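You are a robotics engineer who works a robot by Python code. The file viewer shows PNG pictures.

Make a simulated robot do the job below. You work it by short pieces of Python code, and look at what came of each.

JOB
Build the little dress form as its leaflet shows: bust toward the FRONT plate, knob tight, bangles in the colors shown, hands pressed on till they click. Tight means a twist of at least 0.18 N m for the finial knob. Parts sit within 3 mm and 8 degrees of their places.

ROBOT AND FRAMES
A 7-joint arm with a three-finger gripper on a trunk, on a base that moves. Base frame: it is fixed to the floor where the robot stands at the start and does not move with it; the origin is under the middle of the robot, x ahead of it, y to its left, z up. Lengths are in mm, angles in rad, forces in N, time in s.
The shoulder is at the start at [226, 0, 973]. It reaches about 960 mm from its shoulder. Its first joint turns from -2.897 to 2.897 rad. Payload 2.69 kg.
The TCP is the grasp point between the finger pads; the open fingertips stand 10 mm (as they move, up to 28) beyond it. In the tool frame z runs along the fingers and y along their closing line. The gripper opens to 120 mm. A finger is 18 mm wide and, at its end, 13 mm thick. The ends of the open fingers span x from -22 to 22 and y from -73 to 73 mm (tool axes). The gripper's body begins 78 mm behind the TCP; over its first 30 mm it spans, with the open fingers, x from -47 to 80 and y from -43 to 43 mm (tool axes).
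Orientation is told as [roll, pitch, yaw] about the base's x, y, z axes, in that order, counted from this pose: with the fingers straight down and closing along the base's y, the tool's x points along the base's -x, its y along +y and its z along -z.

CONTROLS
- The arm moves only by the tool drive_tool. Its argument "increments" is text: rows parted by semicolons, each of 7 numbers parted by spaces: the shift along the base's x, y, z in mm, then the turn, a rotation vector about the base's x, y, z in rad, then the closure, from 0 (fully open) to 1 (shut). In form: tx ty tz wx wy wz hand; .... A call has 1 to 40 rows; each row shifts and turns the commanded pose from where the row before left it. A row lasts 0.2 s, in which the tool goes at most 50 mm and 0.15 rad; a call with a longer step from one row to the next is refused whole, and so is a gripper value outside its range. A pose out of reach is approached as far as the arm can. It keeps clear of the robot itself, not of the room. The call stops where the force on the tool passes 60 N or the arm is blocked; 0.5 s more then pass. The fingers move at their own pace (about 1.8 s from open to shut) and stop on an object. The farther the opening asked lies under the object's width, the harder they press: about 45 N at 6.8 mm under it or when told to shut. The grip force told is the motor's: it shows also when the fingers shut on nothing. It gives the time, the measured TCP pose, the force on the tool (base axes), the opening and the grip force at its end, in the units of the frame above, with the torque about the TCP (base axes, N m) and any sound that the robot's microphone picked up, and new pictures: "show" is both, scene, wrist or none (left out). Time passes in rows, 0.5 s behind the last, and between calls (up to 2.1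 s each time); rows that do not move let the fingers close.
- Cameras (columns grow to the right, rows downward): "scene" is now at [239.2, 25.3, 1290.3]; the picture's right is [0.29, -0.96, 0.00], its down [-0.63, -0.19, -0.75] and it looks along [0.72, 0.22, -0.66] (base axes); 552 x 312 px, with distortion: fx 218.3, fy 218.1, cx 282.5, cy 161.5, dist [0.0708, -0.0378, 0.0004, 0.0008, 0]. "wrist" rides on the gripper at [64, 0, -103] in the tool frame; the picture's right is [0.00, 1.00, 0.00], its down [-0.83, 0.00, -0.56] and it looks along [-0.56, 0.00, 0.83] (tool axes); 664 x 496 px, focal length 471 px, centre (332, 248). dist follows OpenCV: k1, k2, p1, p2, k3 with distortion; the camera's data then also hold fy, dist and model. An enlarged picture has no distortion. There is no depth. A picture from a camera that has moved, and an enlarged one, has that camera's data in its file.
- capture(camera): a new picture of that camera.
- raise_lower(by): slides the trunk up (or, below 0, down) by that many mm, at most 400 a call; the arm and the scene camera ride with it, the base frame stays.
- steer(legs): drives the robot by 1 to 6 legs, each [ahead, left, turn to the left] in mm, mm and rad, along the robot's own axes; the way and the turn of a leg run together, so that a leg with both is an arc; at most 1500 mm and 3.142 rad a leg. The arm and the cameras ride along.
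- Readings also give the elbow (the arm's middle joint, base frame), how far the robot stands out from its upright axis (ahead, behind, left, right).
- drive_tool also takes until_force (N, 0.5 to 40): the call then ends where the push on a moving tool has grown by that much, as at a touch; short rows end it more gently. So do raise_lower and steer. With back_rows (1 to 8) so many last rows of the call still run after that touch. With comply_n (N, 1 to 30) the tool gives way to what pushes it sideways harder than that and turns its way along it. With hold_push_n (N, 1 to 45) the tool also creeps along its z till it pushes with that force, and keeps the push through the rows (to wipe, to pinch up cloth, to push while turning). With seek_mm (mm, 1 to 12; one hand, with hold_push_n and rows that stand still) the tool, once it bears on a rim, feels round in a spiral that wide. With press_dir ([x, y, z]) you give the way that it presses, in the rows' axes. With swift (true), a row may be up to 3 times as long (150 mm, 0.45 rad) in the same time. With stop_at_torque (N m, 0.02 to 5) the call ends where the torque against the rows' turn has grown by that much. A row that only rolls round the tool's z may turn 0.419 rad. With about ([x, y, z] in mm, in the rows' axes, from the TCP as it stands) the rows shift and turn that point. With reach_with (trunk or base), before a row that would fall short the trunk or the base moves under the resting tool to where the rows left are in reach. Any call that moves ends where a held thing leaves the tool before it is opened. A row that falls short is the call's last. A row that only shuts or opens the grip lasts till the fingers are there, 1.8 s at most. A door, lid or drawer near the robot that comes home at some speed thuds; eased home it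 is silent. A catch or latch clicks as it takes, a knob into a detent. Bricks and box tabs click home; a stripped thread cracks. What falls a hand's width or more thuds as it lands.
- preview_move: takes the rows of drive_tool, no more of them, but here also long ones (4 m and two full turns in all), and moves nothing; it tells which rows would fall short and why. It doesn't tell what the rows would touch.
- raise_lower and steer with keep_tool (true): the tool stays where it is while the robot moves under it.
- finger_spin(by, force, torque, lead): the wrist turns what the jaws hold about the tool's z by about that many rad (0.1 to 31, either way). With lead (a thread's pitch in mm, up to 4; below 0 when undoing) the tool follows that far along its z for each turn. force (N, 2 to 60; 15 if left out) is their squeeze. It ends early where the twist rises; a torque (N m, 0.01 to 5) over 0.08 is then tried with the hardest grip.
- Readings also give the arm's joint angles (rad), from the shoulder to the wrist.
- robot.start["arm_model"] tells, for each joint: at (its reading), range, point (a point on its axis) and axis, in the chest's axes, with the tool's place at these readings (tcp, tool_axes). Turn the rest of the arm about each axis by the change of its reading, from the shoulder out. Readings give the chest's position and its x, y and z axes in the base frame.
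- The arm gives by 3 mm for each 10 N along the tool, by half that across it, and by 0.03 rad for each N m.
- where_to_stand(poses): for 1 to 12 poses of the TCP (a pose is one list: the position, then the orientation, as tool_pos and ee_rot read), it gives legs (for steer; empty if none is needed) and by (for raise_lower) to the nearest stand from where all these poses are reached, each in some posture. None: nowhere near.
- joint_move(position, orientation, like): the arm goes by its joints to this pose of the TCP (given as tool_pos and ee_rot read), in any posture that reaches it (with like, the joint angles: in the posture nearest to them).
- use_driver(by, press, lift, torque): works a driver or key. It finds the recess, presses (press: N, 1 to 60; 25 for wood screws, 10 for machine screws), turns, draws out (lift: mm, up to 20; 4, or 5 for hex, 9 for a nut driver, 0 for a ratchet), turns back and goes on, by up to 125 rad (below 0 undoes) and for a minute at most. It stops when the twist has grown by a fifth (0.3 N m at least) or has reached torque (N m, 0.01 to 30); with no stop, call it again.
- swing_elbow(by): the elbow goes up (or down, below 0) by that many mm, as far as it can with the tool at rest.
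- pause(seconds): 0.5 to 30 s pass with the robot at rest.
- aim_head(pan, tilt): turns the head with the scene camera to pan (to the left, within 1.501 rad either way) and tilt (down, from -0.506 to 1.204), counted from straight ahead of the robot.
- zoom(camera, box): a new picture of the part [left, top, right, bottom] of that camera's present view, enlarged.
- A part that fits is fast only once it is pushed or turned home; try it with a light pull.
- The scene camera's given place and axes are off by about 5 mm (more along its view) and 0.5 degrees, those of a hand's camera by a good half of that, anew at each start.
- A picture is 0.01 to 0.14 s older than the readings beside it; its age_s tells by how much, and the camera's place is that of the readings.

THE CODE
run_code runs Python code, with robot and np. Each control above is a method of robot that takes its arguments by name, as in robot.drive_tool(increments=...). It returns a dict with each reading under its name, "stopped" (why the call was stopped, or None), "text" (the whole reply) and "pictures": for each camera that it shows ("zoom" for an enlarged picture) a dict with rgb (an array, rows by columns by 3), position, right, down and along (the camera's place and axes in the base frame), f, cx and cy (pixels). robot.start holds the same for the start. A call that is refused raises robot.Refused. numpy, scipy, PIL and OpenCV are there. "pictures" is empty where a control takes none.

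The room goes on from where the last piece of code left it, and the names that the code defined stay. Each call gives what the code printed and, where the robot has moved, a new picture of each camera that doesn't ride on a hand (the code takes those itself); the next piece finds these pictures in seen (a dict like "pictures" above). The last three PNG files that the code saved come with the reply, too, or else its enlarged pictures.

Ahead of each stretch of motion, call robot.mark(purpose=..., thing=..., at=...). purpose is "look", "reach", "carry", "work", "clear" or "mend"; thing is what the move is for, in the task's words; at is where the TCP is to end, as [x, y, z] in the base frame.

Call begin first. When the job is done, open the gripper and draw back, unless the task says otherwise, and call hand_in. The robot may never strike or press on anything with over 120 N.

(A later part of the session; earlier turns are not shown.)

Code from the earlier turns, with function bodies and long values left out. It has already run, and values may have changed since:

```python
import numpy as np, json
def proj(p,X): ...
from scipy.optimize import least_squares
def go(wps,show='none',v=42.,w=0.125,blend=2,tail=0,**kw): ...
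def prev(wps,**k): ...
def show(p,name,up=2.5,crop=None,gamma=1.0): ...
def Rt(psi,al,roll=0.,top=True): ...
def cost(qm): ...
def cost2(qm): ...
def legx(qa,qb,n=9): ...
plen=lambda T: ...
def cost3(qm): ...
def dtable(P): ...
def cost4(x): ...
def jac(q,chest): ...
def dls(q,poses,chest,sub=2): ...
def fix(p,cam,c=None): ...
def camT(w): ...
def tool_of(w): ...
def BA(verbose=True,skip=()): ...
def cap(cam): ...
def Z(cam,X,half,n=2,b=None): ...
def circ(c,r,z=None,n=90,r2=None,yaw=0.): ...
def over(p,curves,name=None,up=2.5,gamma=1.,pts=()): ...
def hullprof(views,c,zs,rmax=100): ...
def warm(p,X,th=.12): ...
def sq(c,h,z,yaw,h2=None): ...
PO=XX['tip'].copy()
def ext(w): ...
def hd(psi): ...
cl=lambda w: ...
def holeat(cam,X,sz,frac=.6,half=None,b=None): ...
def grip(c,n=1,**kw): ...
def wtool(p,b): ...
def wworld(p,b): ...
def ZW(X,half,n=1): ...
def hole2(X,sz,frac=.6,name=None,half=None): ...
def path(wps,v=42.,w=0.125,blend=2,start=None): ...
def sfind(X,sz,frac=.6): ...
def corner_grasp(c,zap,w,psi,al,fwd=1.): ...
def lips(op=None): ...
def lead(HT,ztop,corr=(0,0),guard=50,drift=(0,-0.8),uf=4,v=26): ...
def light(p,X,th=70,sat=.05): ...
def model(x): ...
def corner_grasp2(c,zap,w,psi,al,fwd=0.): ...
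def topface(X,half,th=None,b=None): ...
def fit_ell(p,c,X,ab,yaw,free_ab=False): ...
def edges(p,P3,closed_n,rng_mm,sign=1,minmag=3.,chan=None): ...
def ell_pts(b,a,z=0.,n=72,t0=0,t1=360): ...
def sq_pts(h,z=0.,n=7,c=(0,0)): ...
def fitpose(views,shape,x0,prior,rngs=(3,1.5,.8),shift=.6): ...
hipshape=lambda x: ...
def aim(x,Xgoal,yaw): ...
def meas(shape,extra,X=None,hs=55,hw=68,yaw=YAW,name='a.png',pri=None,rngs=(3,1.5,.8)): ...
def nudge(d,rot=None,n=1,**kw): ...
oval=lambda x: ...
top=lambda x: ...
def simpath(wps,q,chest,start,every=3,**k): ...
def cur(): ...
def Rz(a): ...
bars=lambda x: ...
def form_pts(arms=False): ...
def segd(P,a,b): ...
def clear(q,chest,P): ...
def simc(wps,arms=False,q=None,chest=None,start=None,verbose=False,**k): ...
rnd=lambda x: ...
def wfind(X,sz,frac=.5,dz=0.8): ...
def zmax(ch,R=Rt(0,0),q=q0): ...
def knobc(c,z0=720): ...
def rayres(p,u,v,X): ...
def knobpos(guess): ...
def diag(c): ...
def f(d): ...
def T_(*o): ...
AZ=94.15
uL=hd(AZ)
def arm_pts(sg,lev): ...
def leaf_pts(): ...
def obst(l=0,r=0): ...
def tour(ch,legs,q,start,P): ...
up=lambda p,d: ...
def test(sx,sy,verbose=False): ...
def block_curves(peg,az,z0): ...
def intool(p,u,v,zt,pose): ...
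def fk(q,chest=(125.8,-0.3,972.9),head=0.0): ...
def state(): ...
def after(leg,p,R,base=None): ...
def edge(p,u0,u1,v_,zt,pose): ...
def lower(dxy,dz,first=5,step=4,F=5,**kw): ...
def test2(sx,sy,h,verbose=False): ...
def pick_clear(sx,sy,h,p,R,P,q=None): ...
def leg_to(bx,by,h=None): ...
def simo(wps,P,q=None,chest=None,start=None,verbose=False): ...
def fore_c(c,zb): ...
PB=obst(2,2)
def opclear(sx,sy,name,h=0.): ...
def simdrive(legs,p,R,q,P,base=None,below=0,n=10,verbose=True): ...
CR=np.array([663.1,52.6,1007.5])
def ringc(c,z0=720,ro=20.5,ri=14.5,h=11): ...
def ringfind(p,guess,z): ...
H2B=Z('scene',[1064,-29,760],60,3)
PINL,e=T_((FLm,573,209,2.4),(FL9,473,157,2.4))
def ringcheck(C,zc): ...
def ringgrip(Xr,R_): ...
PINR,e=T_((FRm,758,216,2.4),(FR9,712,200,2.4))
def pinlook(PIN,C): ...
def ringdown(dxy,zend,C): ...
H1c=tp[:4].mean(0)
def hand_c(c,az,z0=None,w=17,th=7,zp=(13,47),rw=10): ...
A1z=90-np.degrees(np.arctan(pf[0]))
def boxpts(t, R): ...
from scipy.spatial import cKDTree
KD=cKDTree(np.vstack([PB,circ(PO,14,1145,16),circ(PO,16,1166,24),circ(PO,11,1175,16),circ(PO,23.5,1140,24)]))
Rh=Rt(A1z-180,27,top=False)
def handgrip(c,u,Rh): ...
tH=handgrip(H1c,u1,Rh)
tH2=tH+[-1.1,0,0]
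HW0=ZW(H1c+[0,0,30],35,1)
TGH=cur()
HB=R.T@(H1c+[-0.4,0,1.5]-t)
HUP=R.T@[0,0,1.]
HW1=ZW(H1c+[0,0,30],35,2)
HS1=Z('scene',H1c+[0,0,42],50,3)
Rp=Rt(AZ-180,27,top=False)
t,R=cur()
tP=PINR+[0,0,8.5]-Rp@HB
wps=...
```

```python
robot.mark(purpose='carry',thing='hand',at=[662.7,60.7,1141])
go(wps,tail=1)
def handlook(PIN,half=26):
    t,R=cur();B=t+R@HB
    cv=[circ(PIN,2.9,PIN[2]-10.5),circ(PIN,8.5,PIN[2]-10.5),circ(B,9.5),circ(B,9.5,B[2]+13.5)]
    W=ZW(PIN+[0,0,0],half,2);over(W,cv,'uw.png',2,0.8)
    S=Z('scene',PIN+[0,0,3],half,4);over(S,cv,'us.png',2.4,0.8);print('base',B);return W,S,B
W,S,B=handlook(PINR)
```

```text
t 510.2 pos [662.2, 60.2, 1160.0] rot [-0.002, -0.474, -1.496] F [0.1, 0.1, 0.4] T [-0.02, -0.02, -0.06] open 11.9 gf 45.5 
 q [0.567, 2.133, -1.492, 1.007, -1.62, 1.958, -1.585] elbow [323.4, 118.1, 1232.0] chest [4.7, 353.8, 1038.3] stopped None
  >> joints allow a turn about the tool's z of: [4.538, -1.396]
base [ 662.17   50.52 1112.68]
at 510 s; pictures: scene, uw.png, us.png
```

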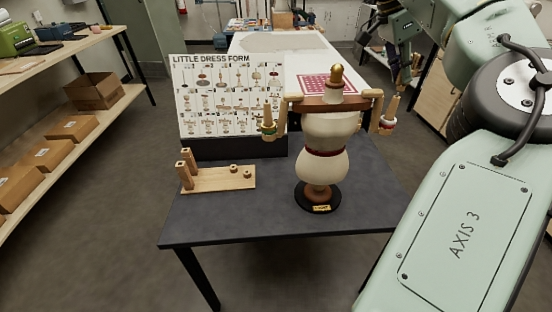

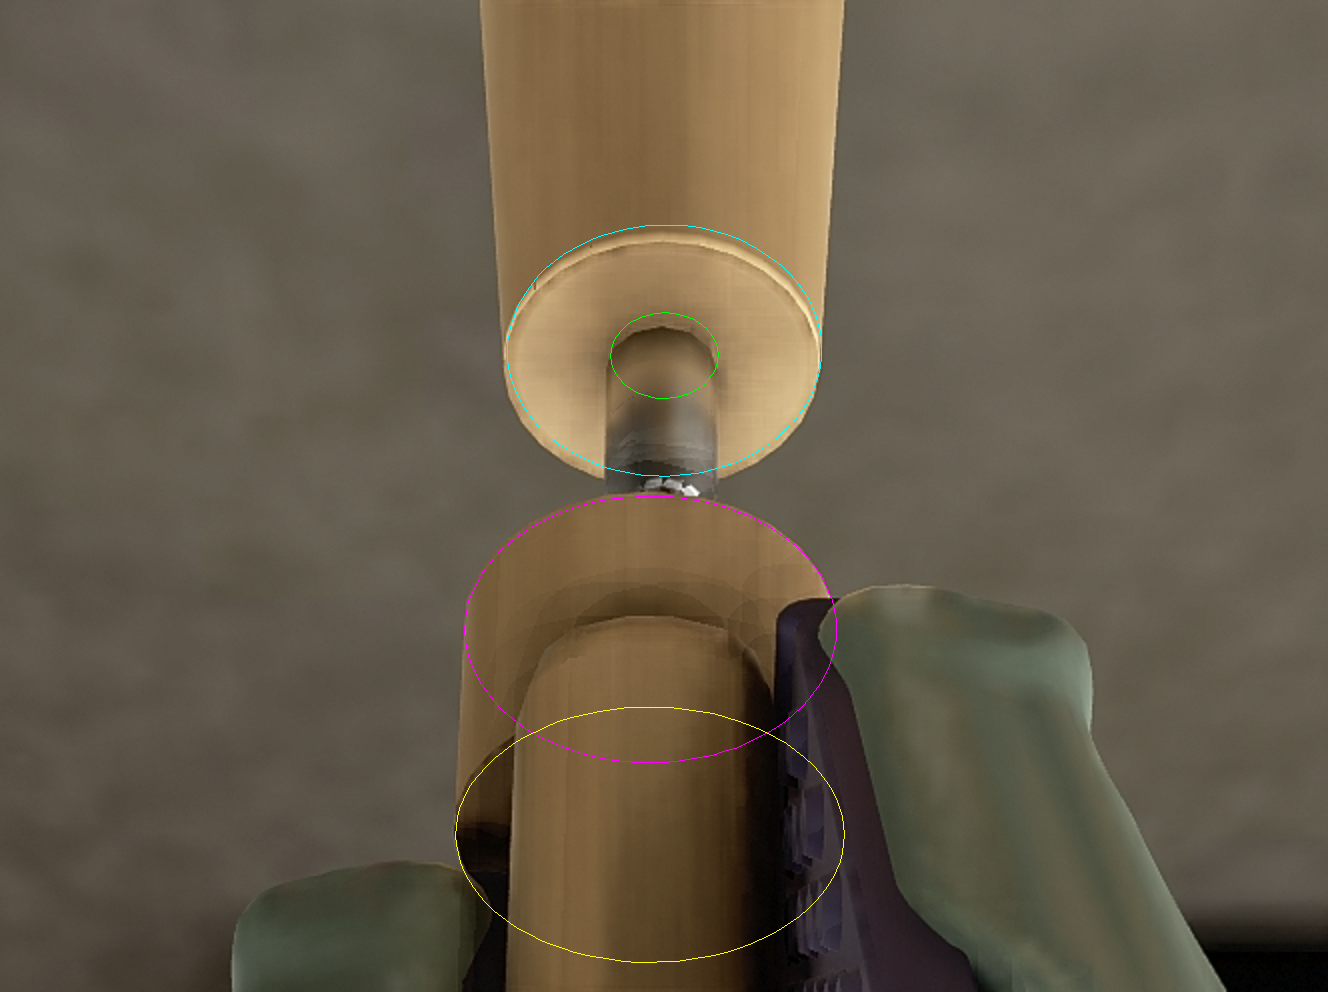

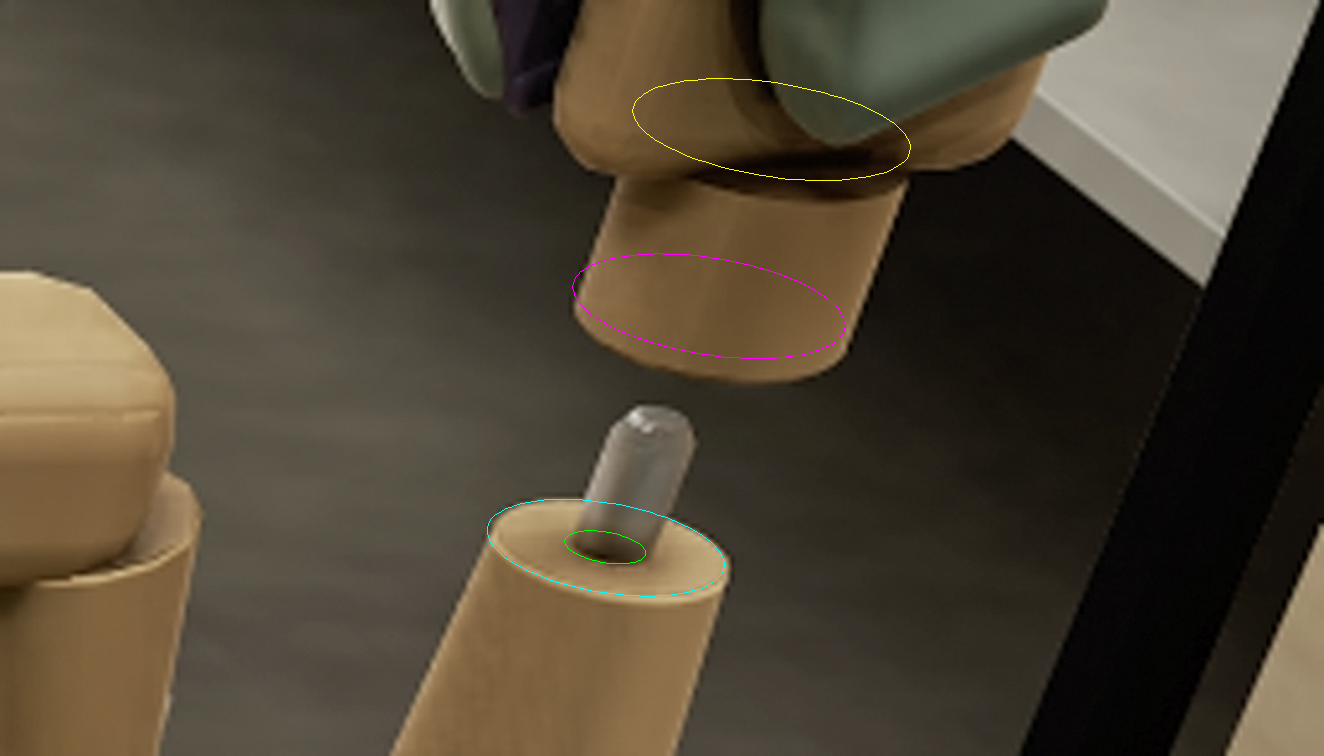

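```python
def handoff(W,S,B,PIN,wp,wb,sp,sb):
    Pt=PIN-[0,0,10.5]
    uw=proj(W,Pt)[0]+np.array(wp)/2;ub=proj(W,B)[0]+np.array(wb)/2;us=proj(S,Pt)[0]+np.array(sp)/2.4;usb=proj(S,B)[0]+np.array(sb)/2.4
    def f(v):
        Xp,d,Bw=v[:3],v[3:6],v[6:]
        return np.r_[rayres(W,*uw,Bw+d),rayres(W,*ub,Bw),rayres(S,*us,Xp),rayres(S,*usb,Xp-d),.05*(Xp-Pt),.05*(Bw-B)]
    so=least_squares(f,np.r_[Pt,Pt-B,B]);return so.x[3:6],np.round(so.fun[:12],2)
d_,res=handoff(W,S,B,PINR,(-2,9),(0,-1),(2.5,4),(1.5,23));print(d_,res)
```

```text
[  0.46   1.53 -17.96] [-0.   -0.01  0.01  0.    0.01 -0.01  0.    0.01 -0.01 -0.   -0.01  0.01]
at 510 s; pictures: none, as the robot has not moved
```

```python
r=lower([0.5,1.5],20,first=4,step=2.5,F=4)
W,S,B=handlook(PINR)
```

```text
t 511.8 pos [662.3, 62.8, 1153.0] rot [0.0, -0.473, -1.494] F [-0.4, 0.9, 0.4] T [-0.01, -0.02, -0.02] open 11.9 gf 45.2 
 q [0.576, 2.124, -1.491, 1.037, -1.616, 1.951, -1.562] elbow [322.1, 114.9, 1230.1] chest [4.6, 353.9, 1038.2] stopped stopped in row 5: the force on the tool changed by as much as was asked; the commanded pose now lies on the row's line, as far along as the tool got
  >> joints allow a turn about the tool's z of: [4.538, -1.396]
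  >> stopped in row 5: the force on the tool changed by as much as was asked; the commanded pose now lies on the row's line, as far along as the tool got
base [ 662.88   53.44 1105.47]
at 512 s; pictures: scene, uw.png, us.png
```

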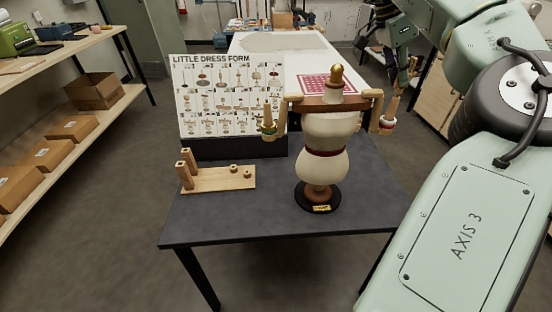

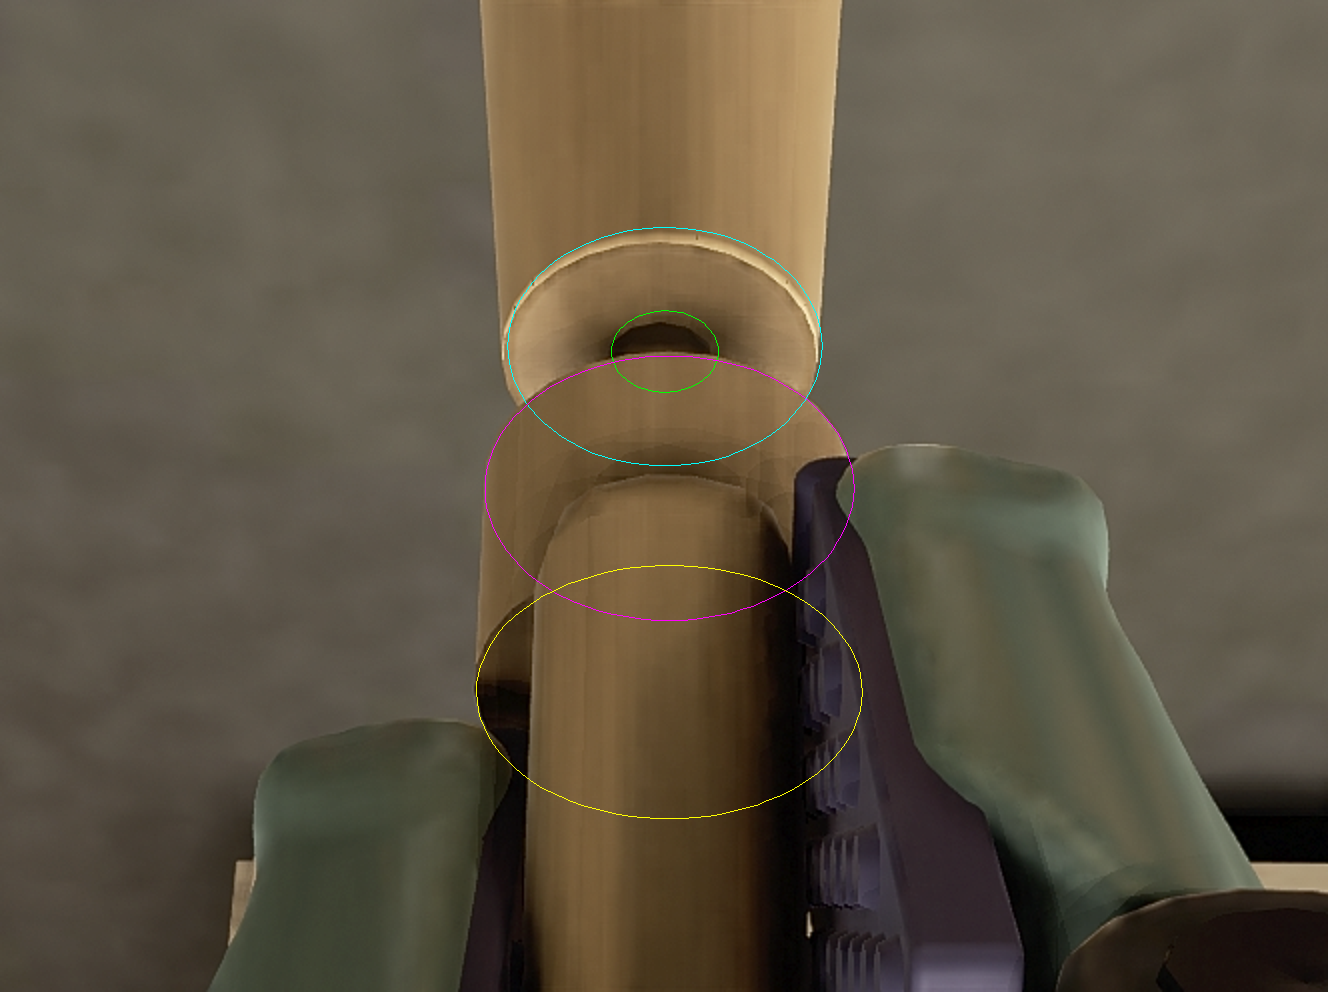

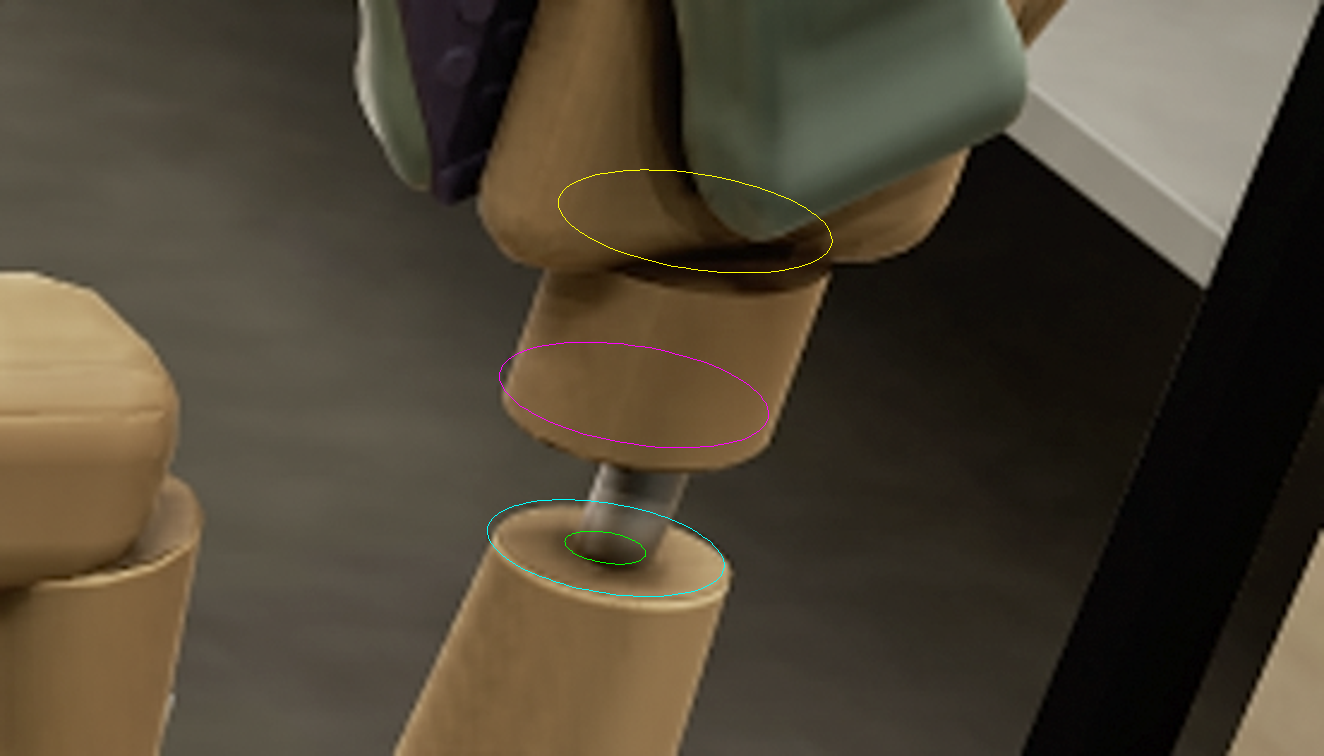

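```python
d_,res=handoff(W,S,B,PINR,(-4.5,8),(-1,-2.5),(4.5,10),(1.5,22));print(d_,res)
```

```text
[ -0.29  -1.73 -11.24] [-0. -0.  0.  0.  0. -0.  0.  0. -0. -0. -0.  0.]
at 512 s; pictures: none, as the robot has not moved
```

```python
r=nudge([-0.3,-1.6,0.5],n=2)
W,S,B=handlook(PINR)
```

```text
t 512.6 pos [664.4, 59.8, 1155.1] rot [0.0, -0.473, -1.494] F [0.0, -0.5, 1.4] T [-0.03, -0.03, -0.02] open 11.9 gf 45.5 
 q [0.574, 2.126, -1.492, 1.026, -1.618, 1.951, -1.573] elbow [323.1, 113.3, 1231.7] chest [4.7, 353.8, 1038.3] stopped None
  >> joints allow a turn about the tool's z of: [4.538, -1.396]
base [ 664.02   50.48 1107.6 ]
at 513 s; pictures: scene, uw.png, us.png
```

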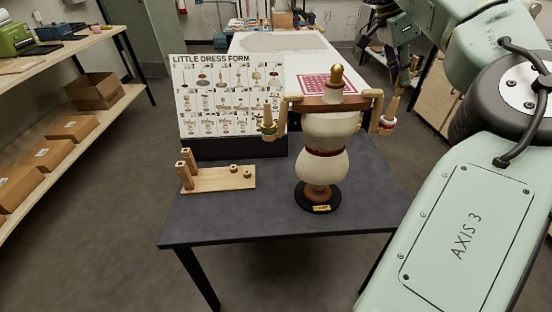

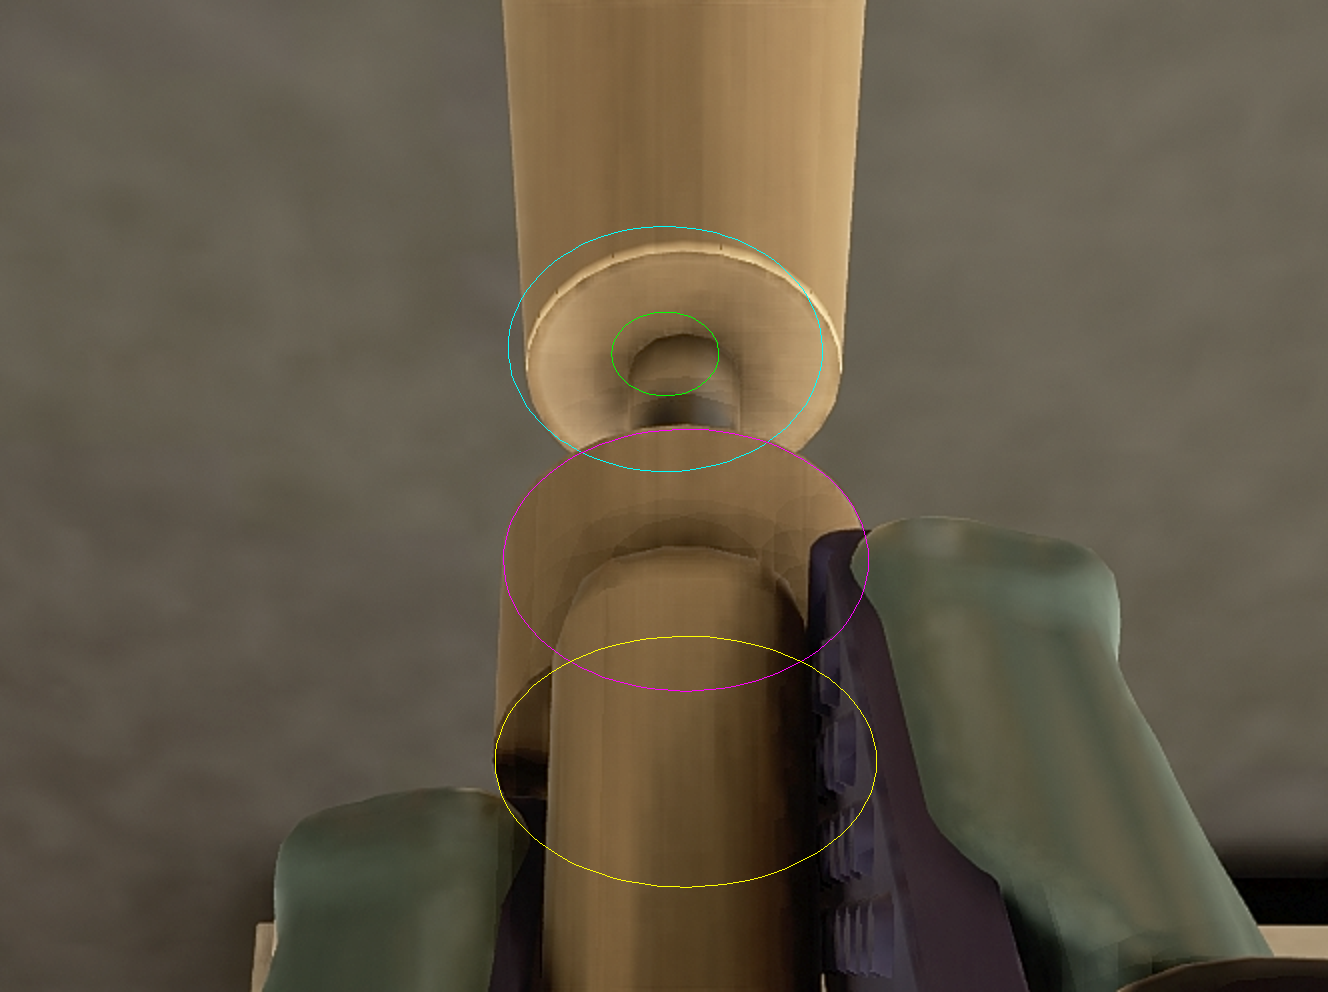

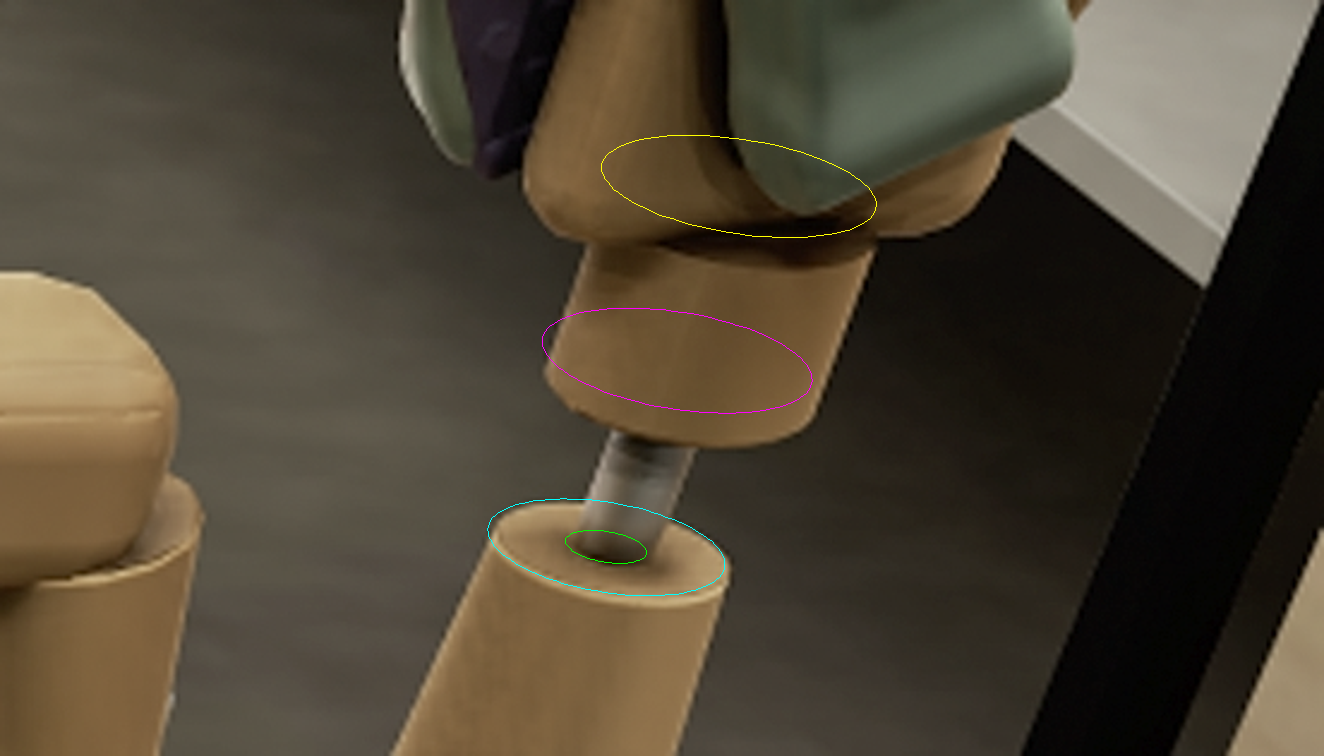

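```python
d_,res=handoff(W,S,B,PINR,(19,20),(-1.5,-5),(3,7),(3,33));print(d_,res)
```

```text
[ -0.1    1.03 -12.79] [ 0.    0.03 -0.03 -0.   -0.03  0.03 -0.   -0.03  0.03  0.    0.03 -0.03]
at 513 s; pictures: none, as the robot has not moved
```

```python
robot.mark(purpose='work',thing='hand',at=[662.7,60.7,1141])
r=lower([0,0.8],16,first=1,step=2,F=7)
W,S,B=handlook(PINR)
```

```text
t 514.6 pos [661.8, 63.2, 1142.1] rot [0.001, -0.47, -1.498] F [0.1, 1.5, 5.9] T [0.13, -0.03, -0.01] open 11.9 gf 44.7 
 q [0.595, 2.11, -1.489, 1.075, -1.613, 1.937, -1.538] elbow [322.0, 108.9, 1227.3] chest [4.3, 354.1, 1038.5] stopped None
  >> joints allow a turn about the tool's z of: [4.538, -1.396]
  >> heard: snap
base [ 662.21   53.61 1094.49]
at 515 s; pictures: scene, uw.png, us.png
```

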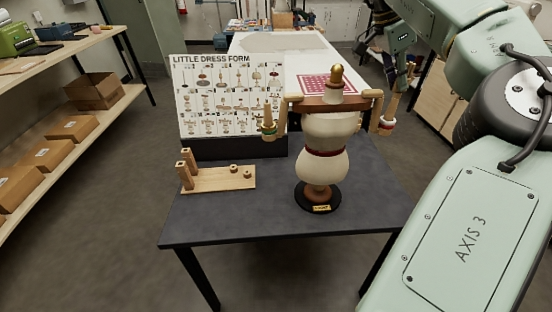

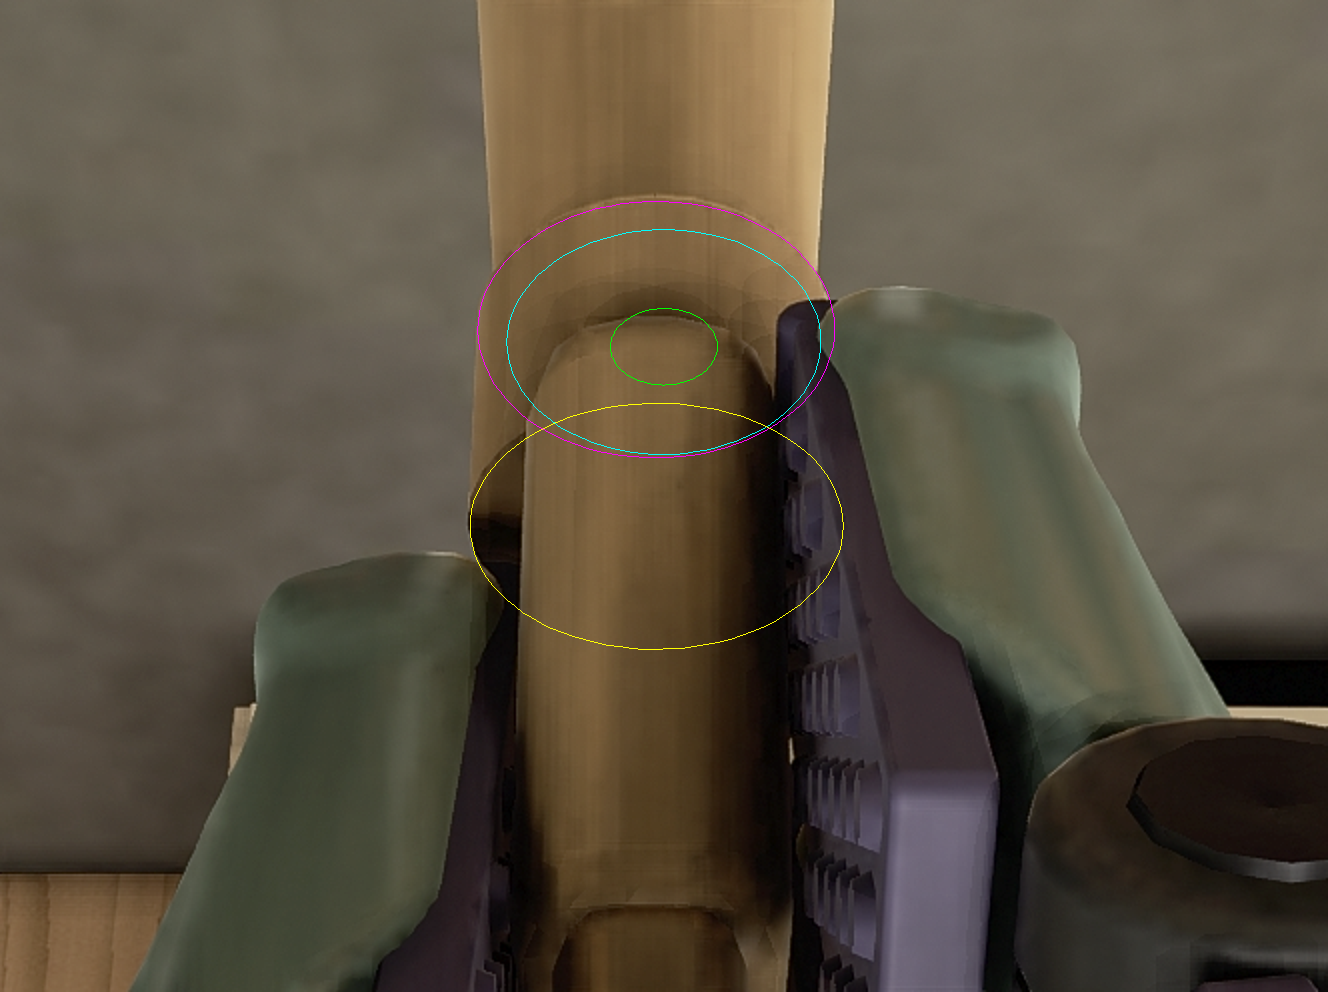

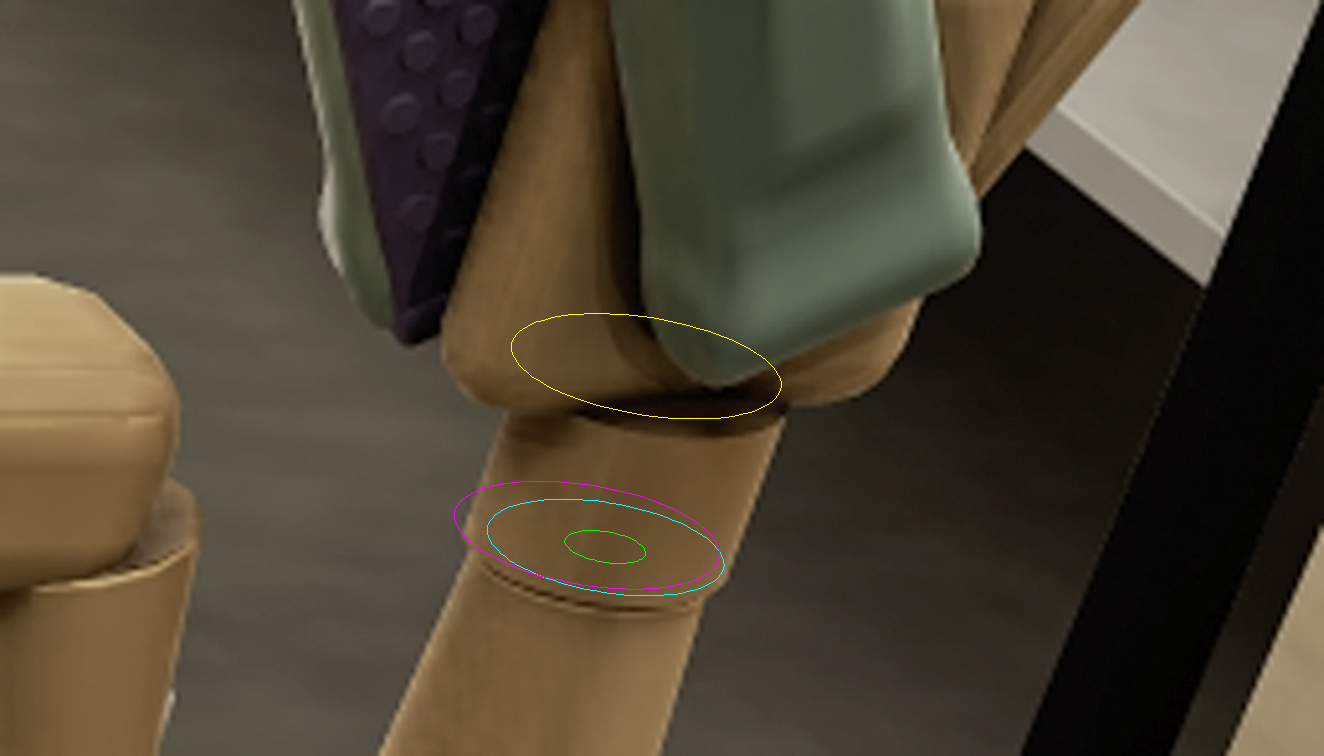

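```python
r=nudge([0,0,5.5],n=3,until_force=10)
W,S,B=handlook(PINR)
US=Z('scene',CR+[0,10,55],70,3);over(US,[circ(CR,21)],'fl.png',2.4)
```

```text
t 516.3 pos [661.3, 61.3, 1144.8] rot [0.006, -0.474, -1.5] F [-0.8, 0.9, 1.4] T [0.14, 0.02, 0.0] open 11.9 gf 44.3 
 q [0.595, 2.114, -1.487, 1.072, -1.614, 1.936, -1.541] elbow [324.1, 109.0, 1226.5] chest [4.6, 354.0, 1038.3] stopped None
  >> joints allow a turn about the tool's z of: [4.538, -1.396]
base [ 662.14   51.68 1097.39]
at 516 s; pictures: scene, uw.png, us.png, fl.png
```

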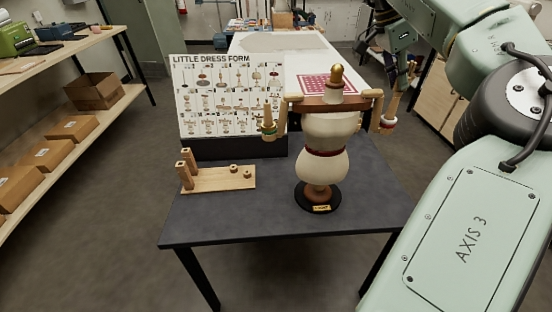

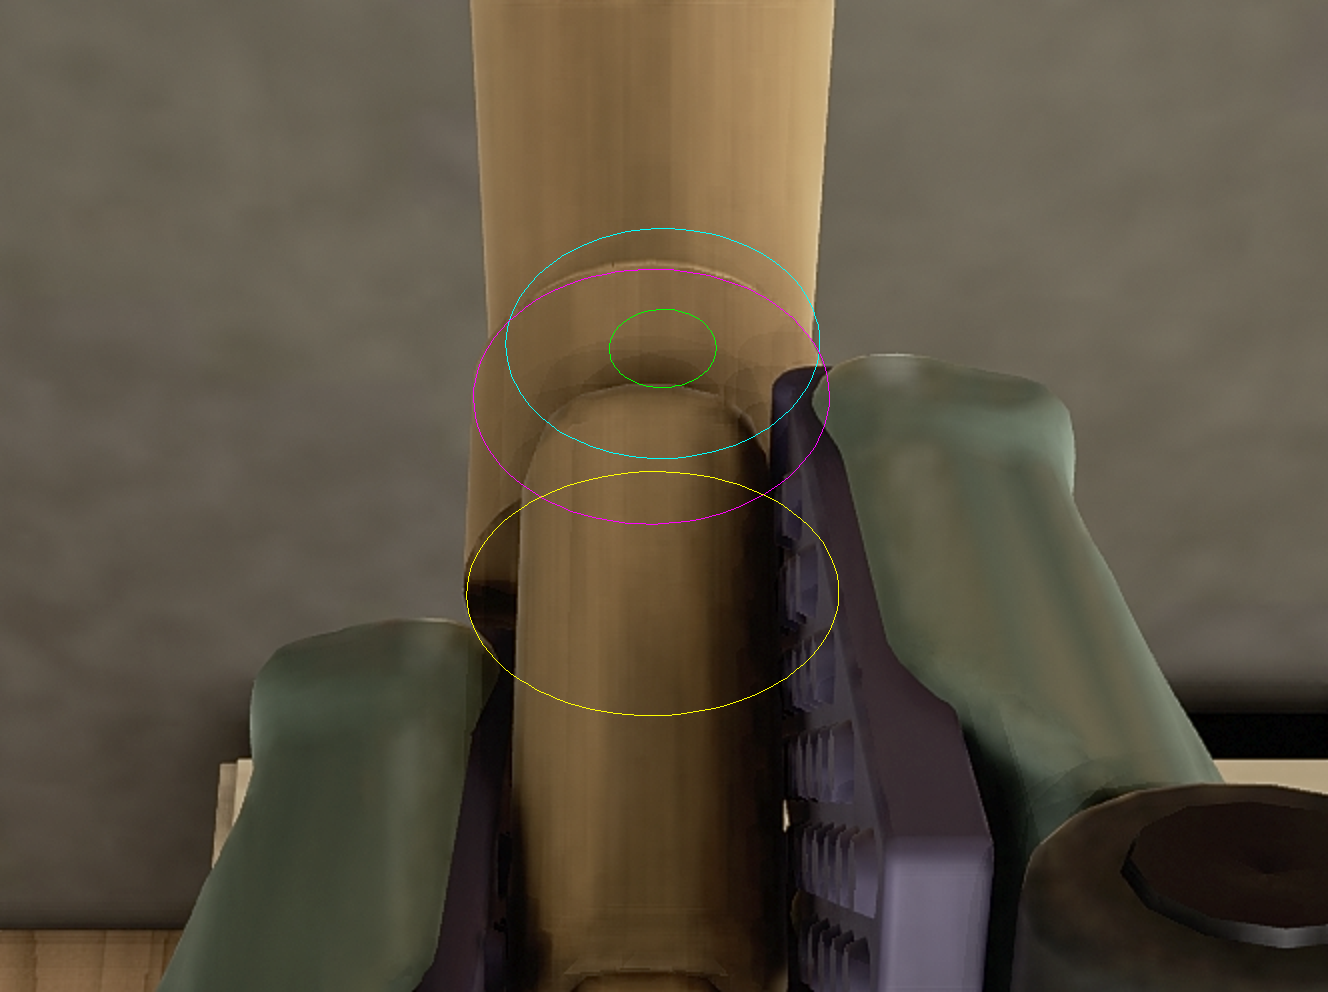

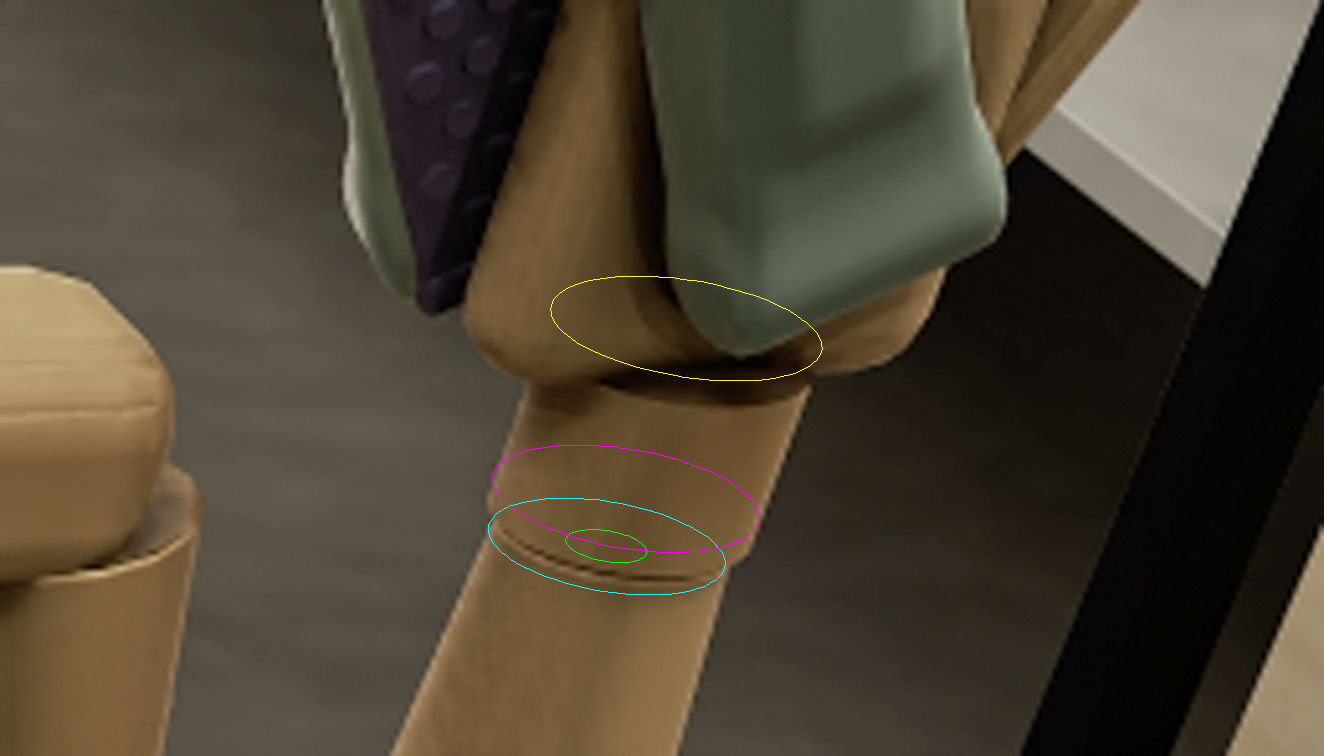

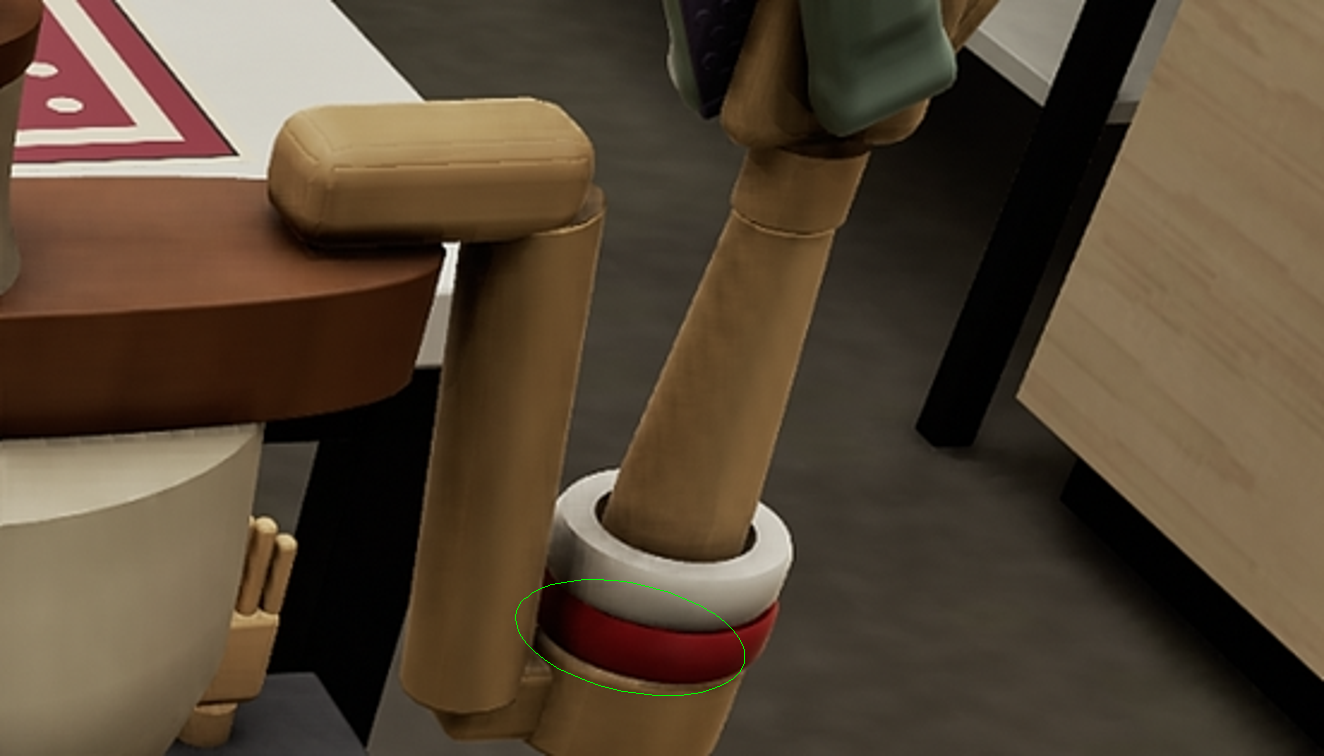

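```python
r=lower([0,0],5,first=2,step=1.5,F=7)
US=Z('scene',CR+[0,10,55],70,3);over(US,[circ(CR,21),circ(PINR,9.5,PINR[2]-10.5)],'fl.png',2.4)
# second hand from stored pictures
show(H2B,'a.png',2.4)
H2n=Z('scene',[1064,-29,760],60,3)
```

```text
t 517.2 pos [662.8, 62.4, 1142.1] rot [0.008, -0.471, -1.498] F [0.0, 1.0, 7.7] T [0.31, 0.07, 0.02] open 11.9 gf 45.1 
 q [0.599, 2.11, -1.485, 1.079, -1.613, 1.932, -1.536] elbow [318.6, 107.8, 1228.0] chest [4.2, 354.1, 1038.5] stopped None
  >> joints allow a turn about the tool's z of: [4.538, -1.396]
at 517 s; pictures: scene, fl.png, a.png
```

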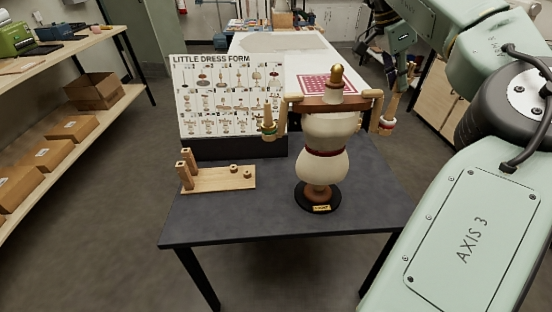

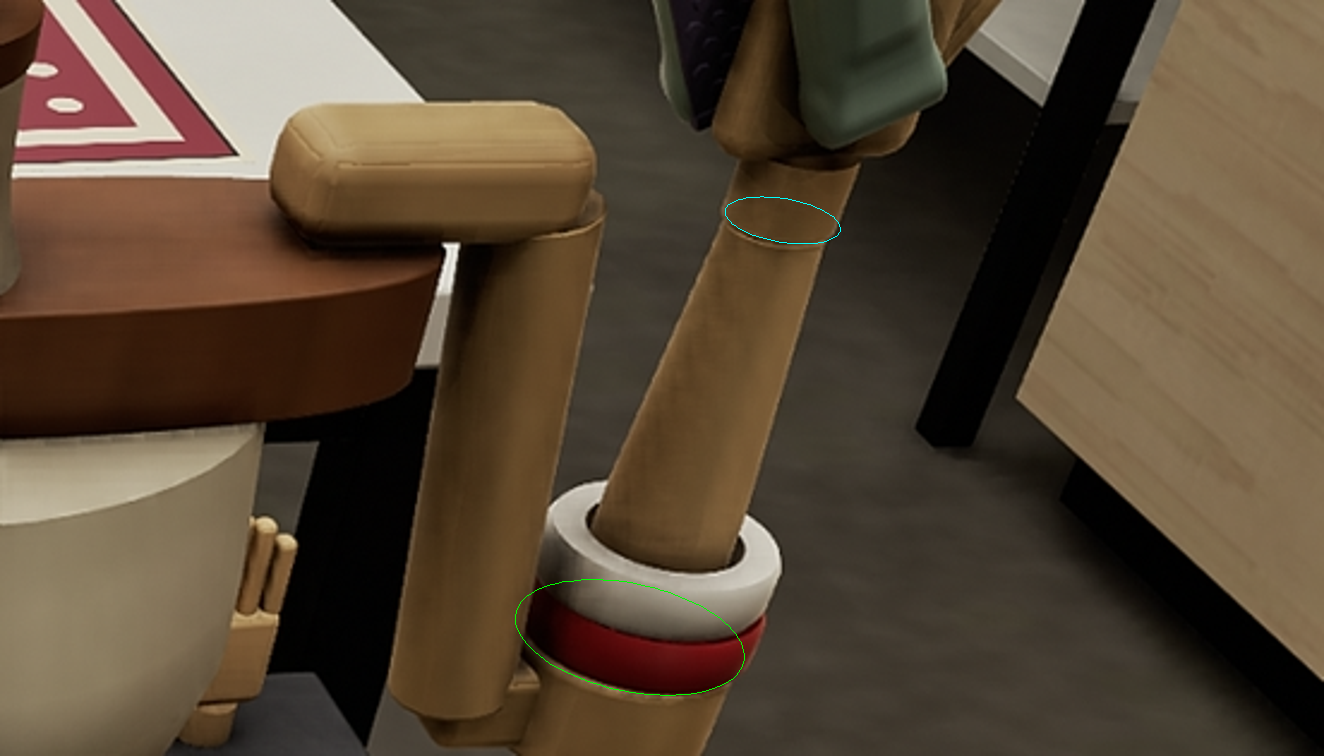

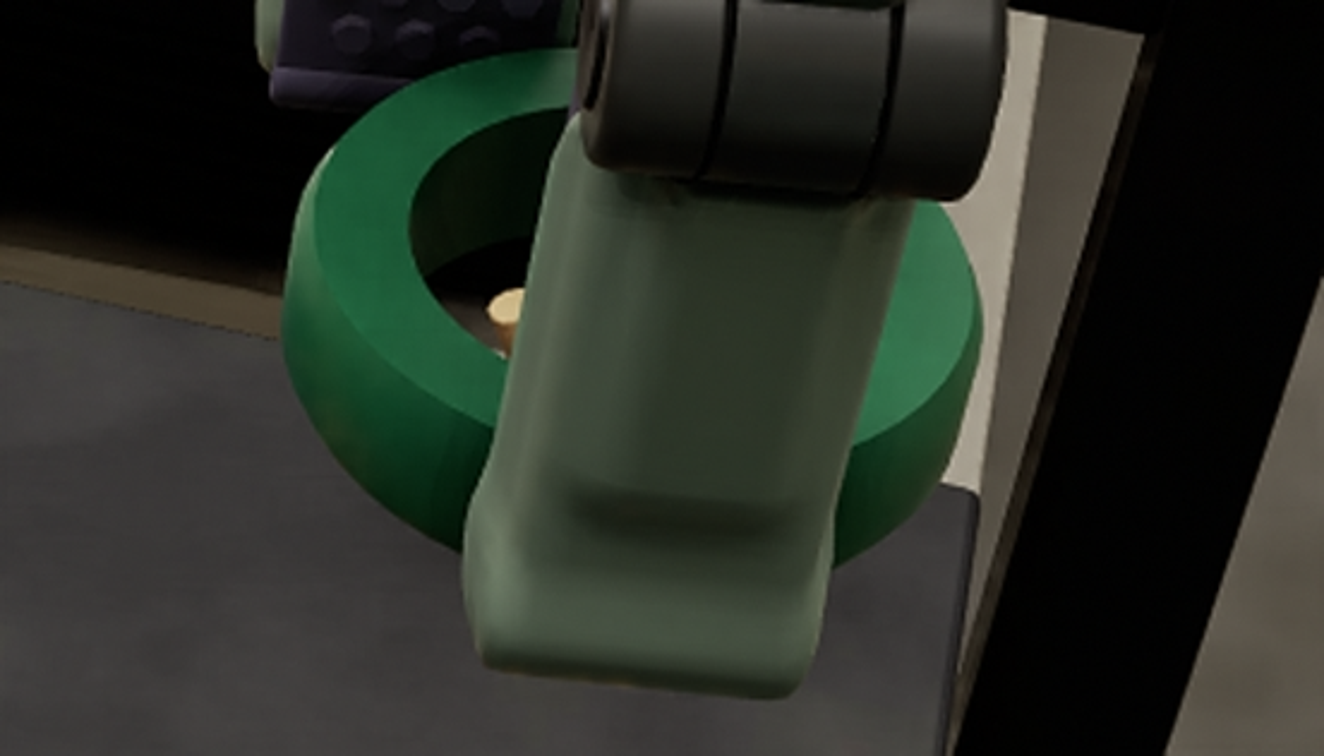

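```python
PH=np.vstack([obst(2,3),circ(PO,14,1145,16),circ(PO,16,1166,24),circ(PO,11,1175,16),circ(PO,23.5,1140,24)]);KD=cKDTree(PH)
t,R=cur()
wA=[(t+52*uL+[0,0,38],Rp,cl(40),22),([585,95,1172],None,None),([520,130,1130],None,None)]
qa,ea=simo(wA,PB);prev(wA)
H2c=np.array([1064.,-29,720]);A2z=95.
R2=Rt(A2z-180,27,top=False);t2=handgrip(H2c,hd(A2z),R2)
for sx,sy,h in[(400,-70,0.),(390,-60,0.05),(400,-100,0.1)]:
    print('STAND',sx,sy,h)
    bx,by=sx-226*np.cos(h),sy-226*np.sin(h)
    for legs in([leg_to(bx,by,h)],):
        pp,RR_,ch,bs=simdrive(legs,ea[0],ea[1],qa,PH,below=30,verbose=False);print(pp)
    q_,e_=simo([([930,-60,1020],R2,None),(t2-115*R2[:,2]-[12,0,0],None,None),(t2-52*R2[:,2],None,None),(t2,None,None)],PH,q=qa,chest=ch,start=(pp,RR_,0))
    RL=Rt(AZ,27,top=False);tL=PINL+[0,0,8.5]-RL@HB
    wC=[(t2+[-10,0,40],None,None),([960,0,960],Rt(-50,10,top=False),None),([850,100,1120],Rt(20,10,top=False),None),([770,290,1162],RL,None),(tL+[30,0,1],None,None),(tL,None,None),(tL-[0,0,19],None,None)]
    q2,e2=simo(wC,PH,q=q_,chest=ch,start=e_)
    print([int(KD.query(boxpts(p,R_))[0].min()) for p,R_,g in path(wC,start=e_)])
```

```text
rows 9 min clearance {'upper': 261, 'fore': 110, 'wrist': 53, 'cam': 17} max ik err 11.6 max q1 0.98 end q [ 0.98  2.15 -1.21  1.74 -1.36  2.   -1.15] elbow [ 215.   52. 1246.]
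9 would fall short: row 5 (row 5: joint 2, 6 at its end (1 is at the shoulder); short by 20.0 mm and 0.017 rad; another posture of the arm reaches the last pose; with reach_with the robot looks for a place from which the rows are in reach)
STAND 400 -70 0.0
drive min {'upper': 195, 'fore': 88, 'wrist': 3, 'cam': -2, 'tool': 22, 'table': 40}
[ 859.55 -134.07 1130.  ]
rows 14 min clearance {'upper': 67, 'fore': 100, 'wrist': 152, 'cam': 131} max ik err 0.2 max q1 0.96 end q [ 0.21  1.63 -1.88  0.93 -1.72  1.63 -0.94] elbow [ 759. -111. 1048.]
rows 34 min clearance {'upper': -23, 'fore': -14, 'wrist': 59, 'cam': 18} max ik err 15.3 max q1 0.64 end q [-0.2   1.68 -0.8   1.72 -1.48  1.87 -2.81] elbow [ 743.   25. 1101.]
[315, 308, 293, 269, 243, 218, 202, 188, 165, 145, 127, 114, 103, 92, 85, 79, 73, 67, 65, 64, 65, 67, 72, 78, 87, 83, 80, 77, 64, 50, 37, 28, 27, 23]
STAND 390 -60 0.05
drive min {'upper': 189, 'fore': 87, 'wrist': 5, 'cam': 3, 'tool': 12, 'table': 49}
[ 852.18 -101.02 1130.  ]
rows 14 min clearance {'upper': 57, 'fore': 87, 'wrist': 131, 'cam': 110} max ik err 0.2 max q1 0.96 end q [ 0.25  1.62 -1.88  0.87 -1.73  1.63 -0.99] elbow [ 750.  -98. 1043.]
rows 34 min clearance {'upper': -25, 'fore': -20, 'wrist': 59, 'cam': 18} max ik err 21.4 max q1 0.7 end q [-0.11  1.68 -0.79  1.73 -1.47  1.87 -2.83] elbow [ 736.   23. 1100.]
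[315, 308, 293, 269, 243, 218, 202, 188, 165, 145, 127, 114, 103, 92, 85, 79, 73, 67, 65, 64, 65, 67, 72, 78, 87, 83, 80, 77, 64, 50, 37, 28, 27, 23]
STAND 400 -100 0.1
drive min {'upper': 206, 'fore': 89, 'wrist': 3, 'cam': -2, 'tool': 20, 'table': 41}
[ 863.65 -117.87 1130.  ]
rows 14 min clearance {'upper': 76, 'fore': 103, 'wrist': 145, 'cam': 122} max ik err 0.1 max q1 0.96 end q [ 0.24  1.62 -1.89  0.87 -1.71  1.64 -0.93] elbow [ 761. -115. 1045.]
rows 34 min clearance {'upper': -20, 'fore': -22, 'wrist': 59, 'cam': 18} max ik err 17.0 max q1 0.67 end q [-0.19  1.67 -0.8   1.64 -1.56  1.88 -2.84] elbow [ 734.   25. 1097.]
[315, 308, 293, 269, 243, 218, 202, 188, 165, 145, 127, 114, 103, 92, 85, 79, 73, 67, 65, 64, 65, 67, 72, 78, 87, 83, 80, 77, 64, 50, 37, 28, 27, 23]
at 517 s; pictures: scene
```

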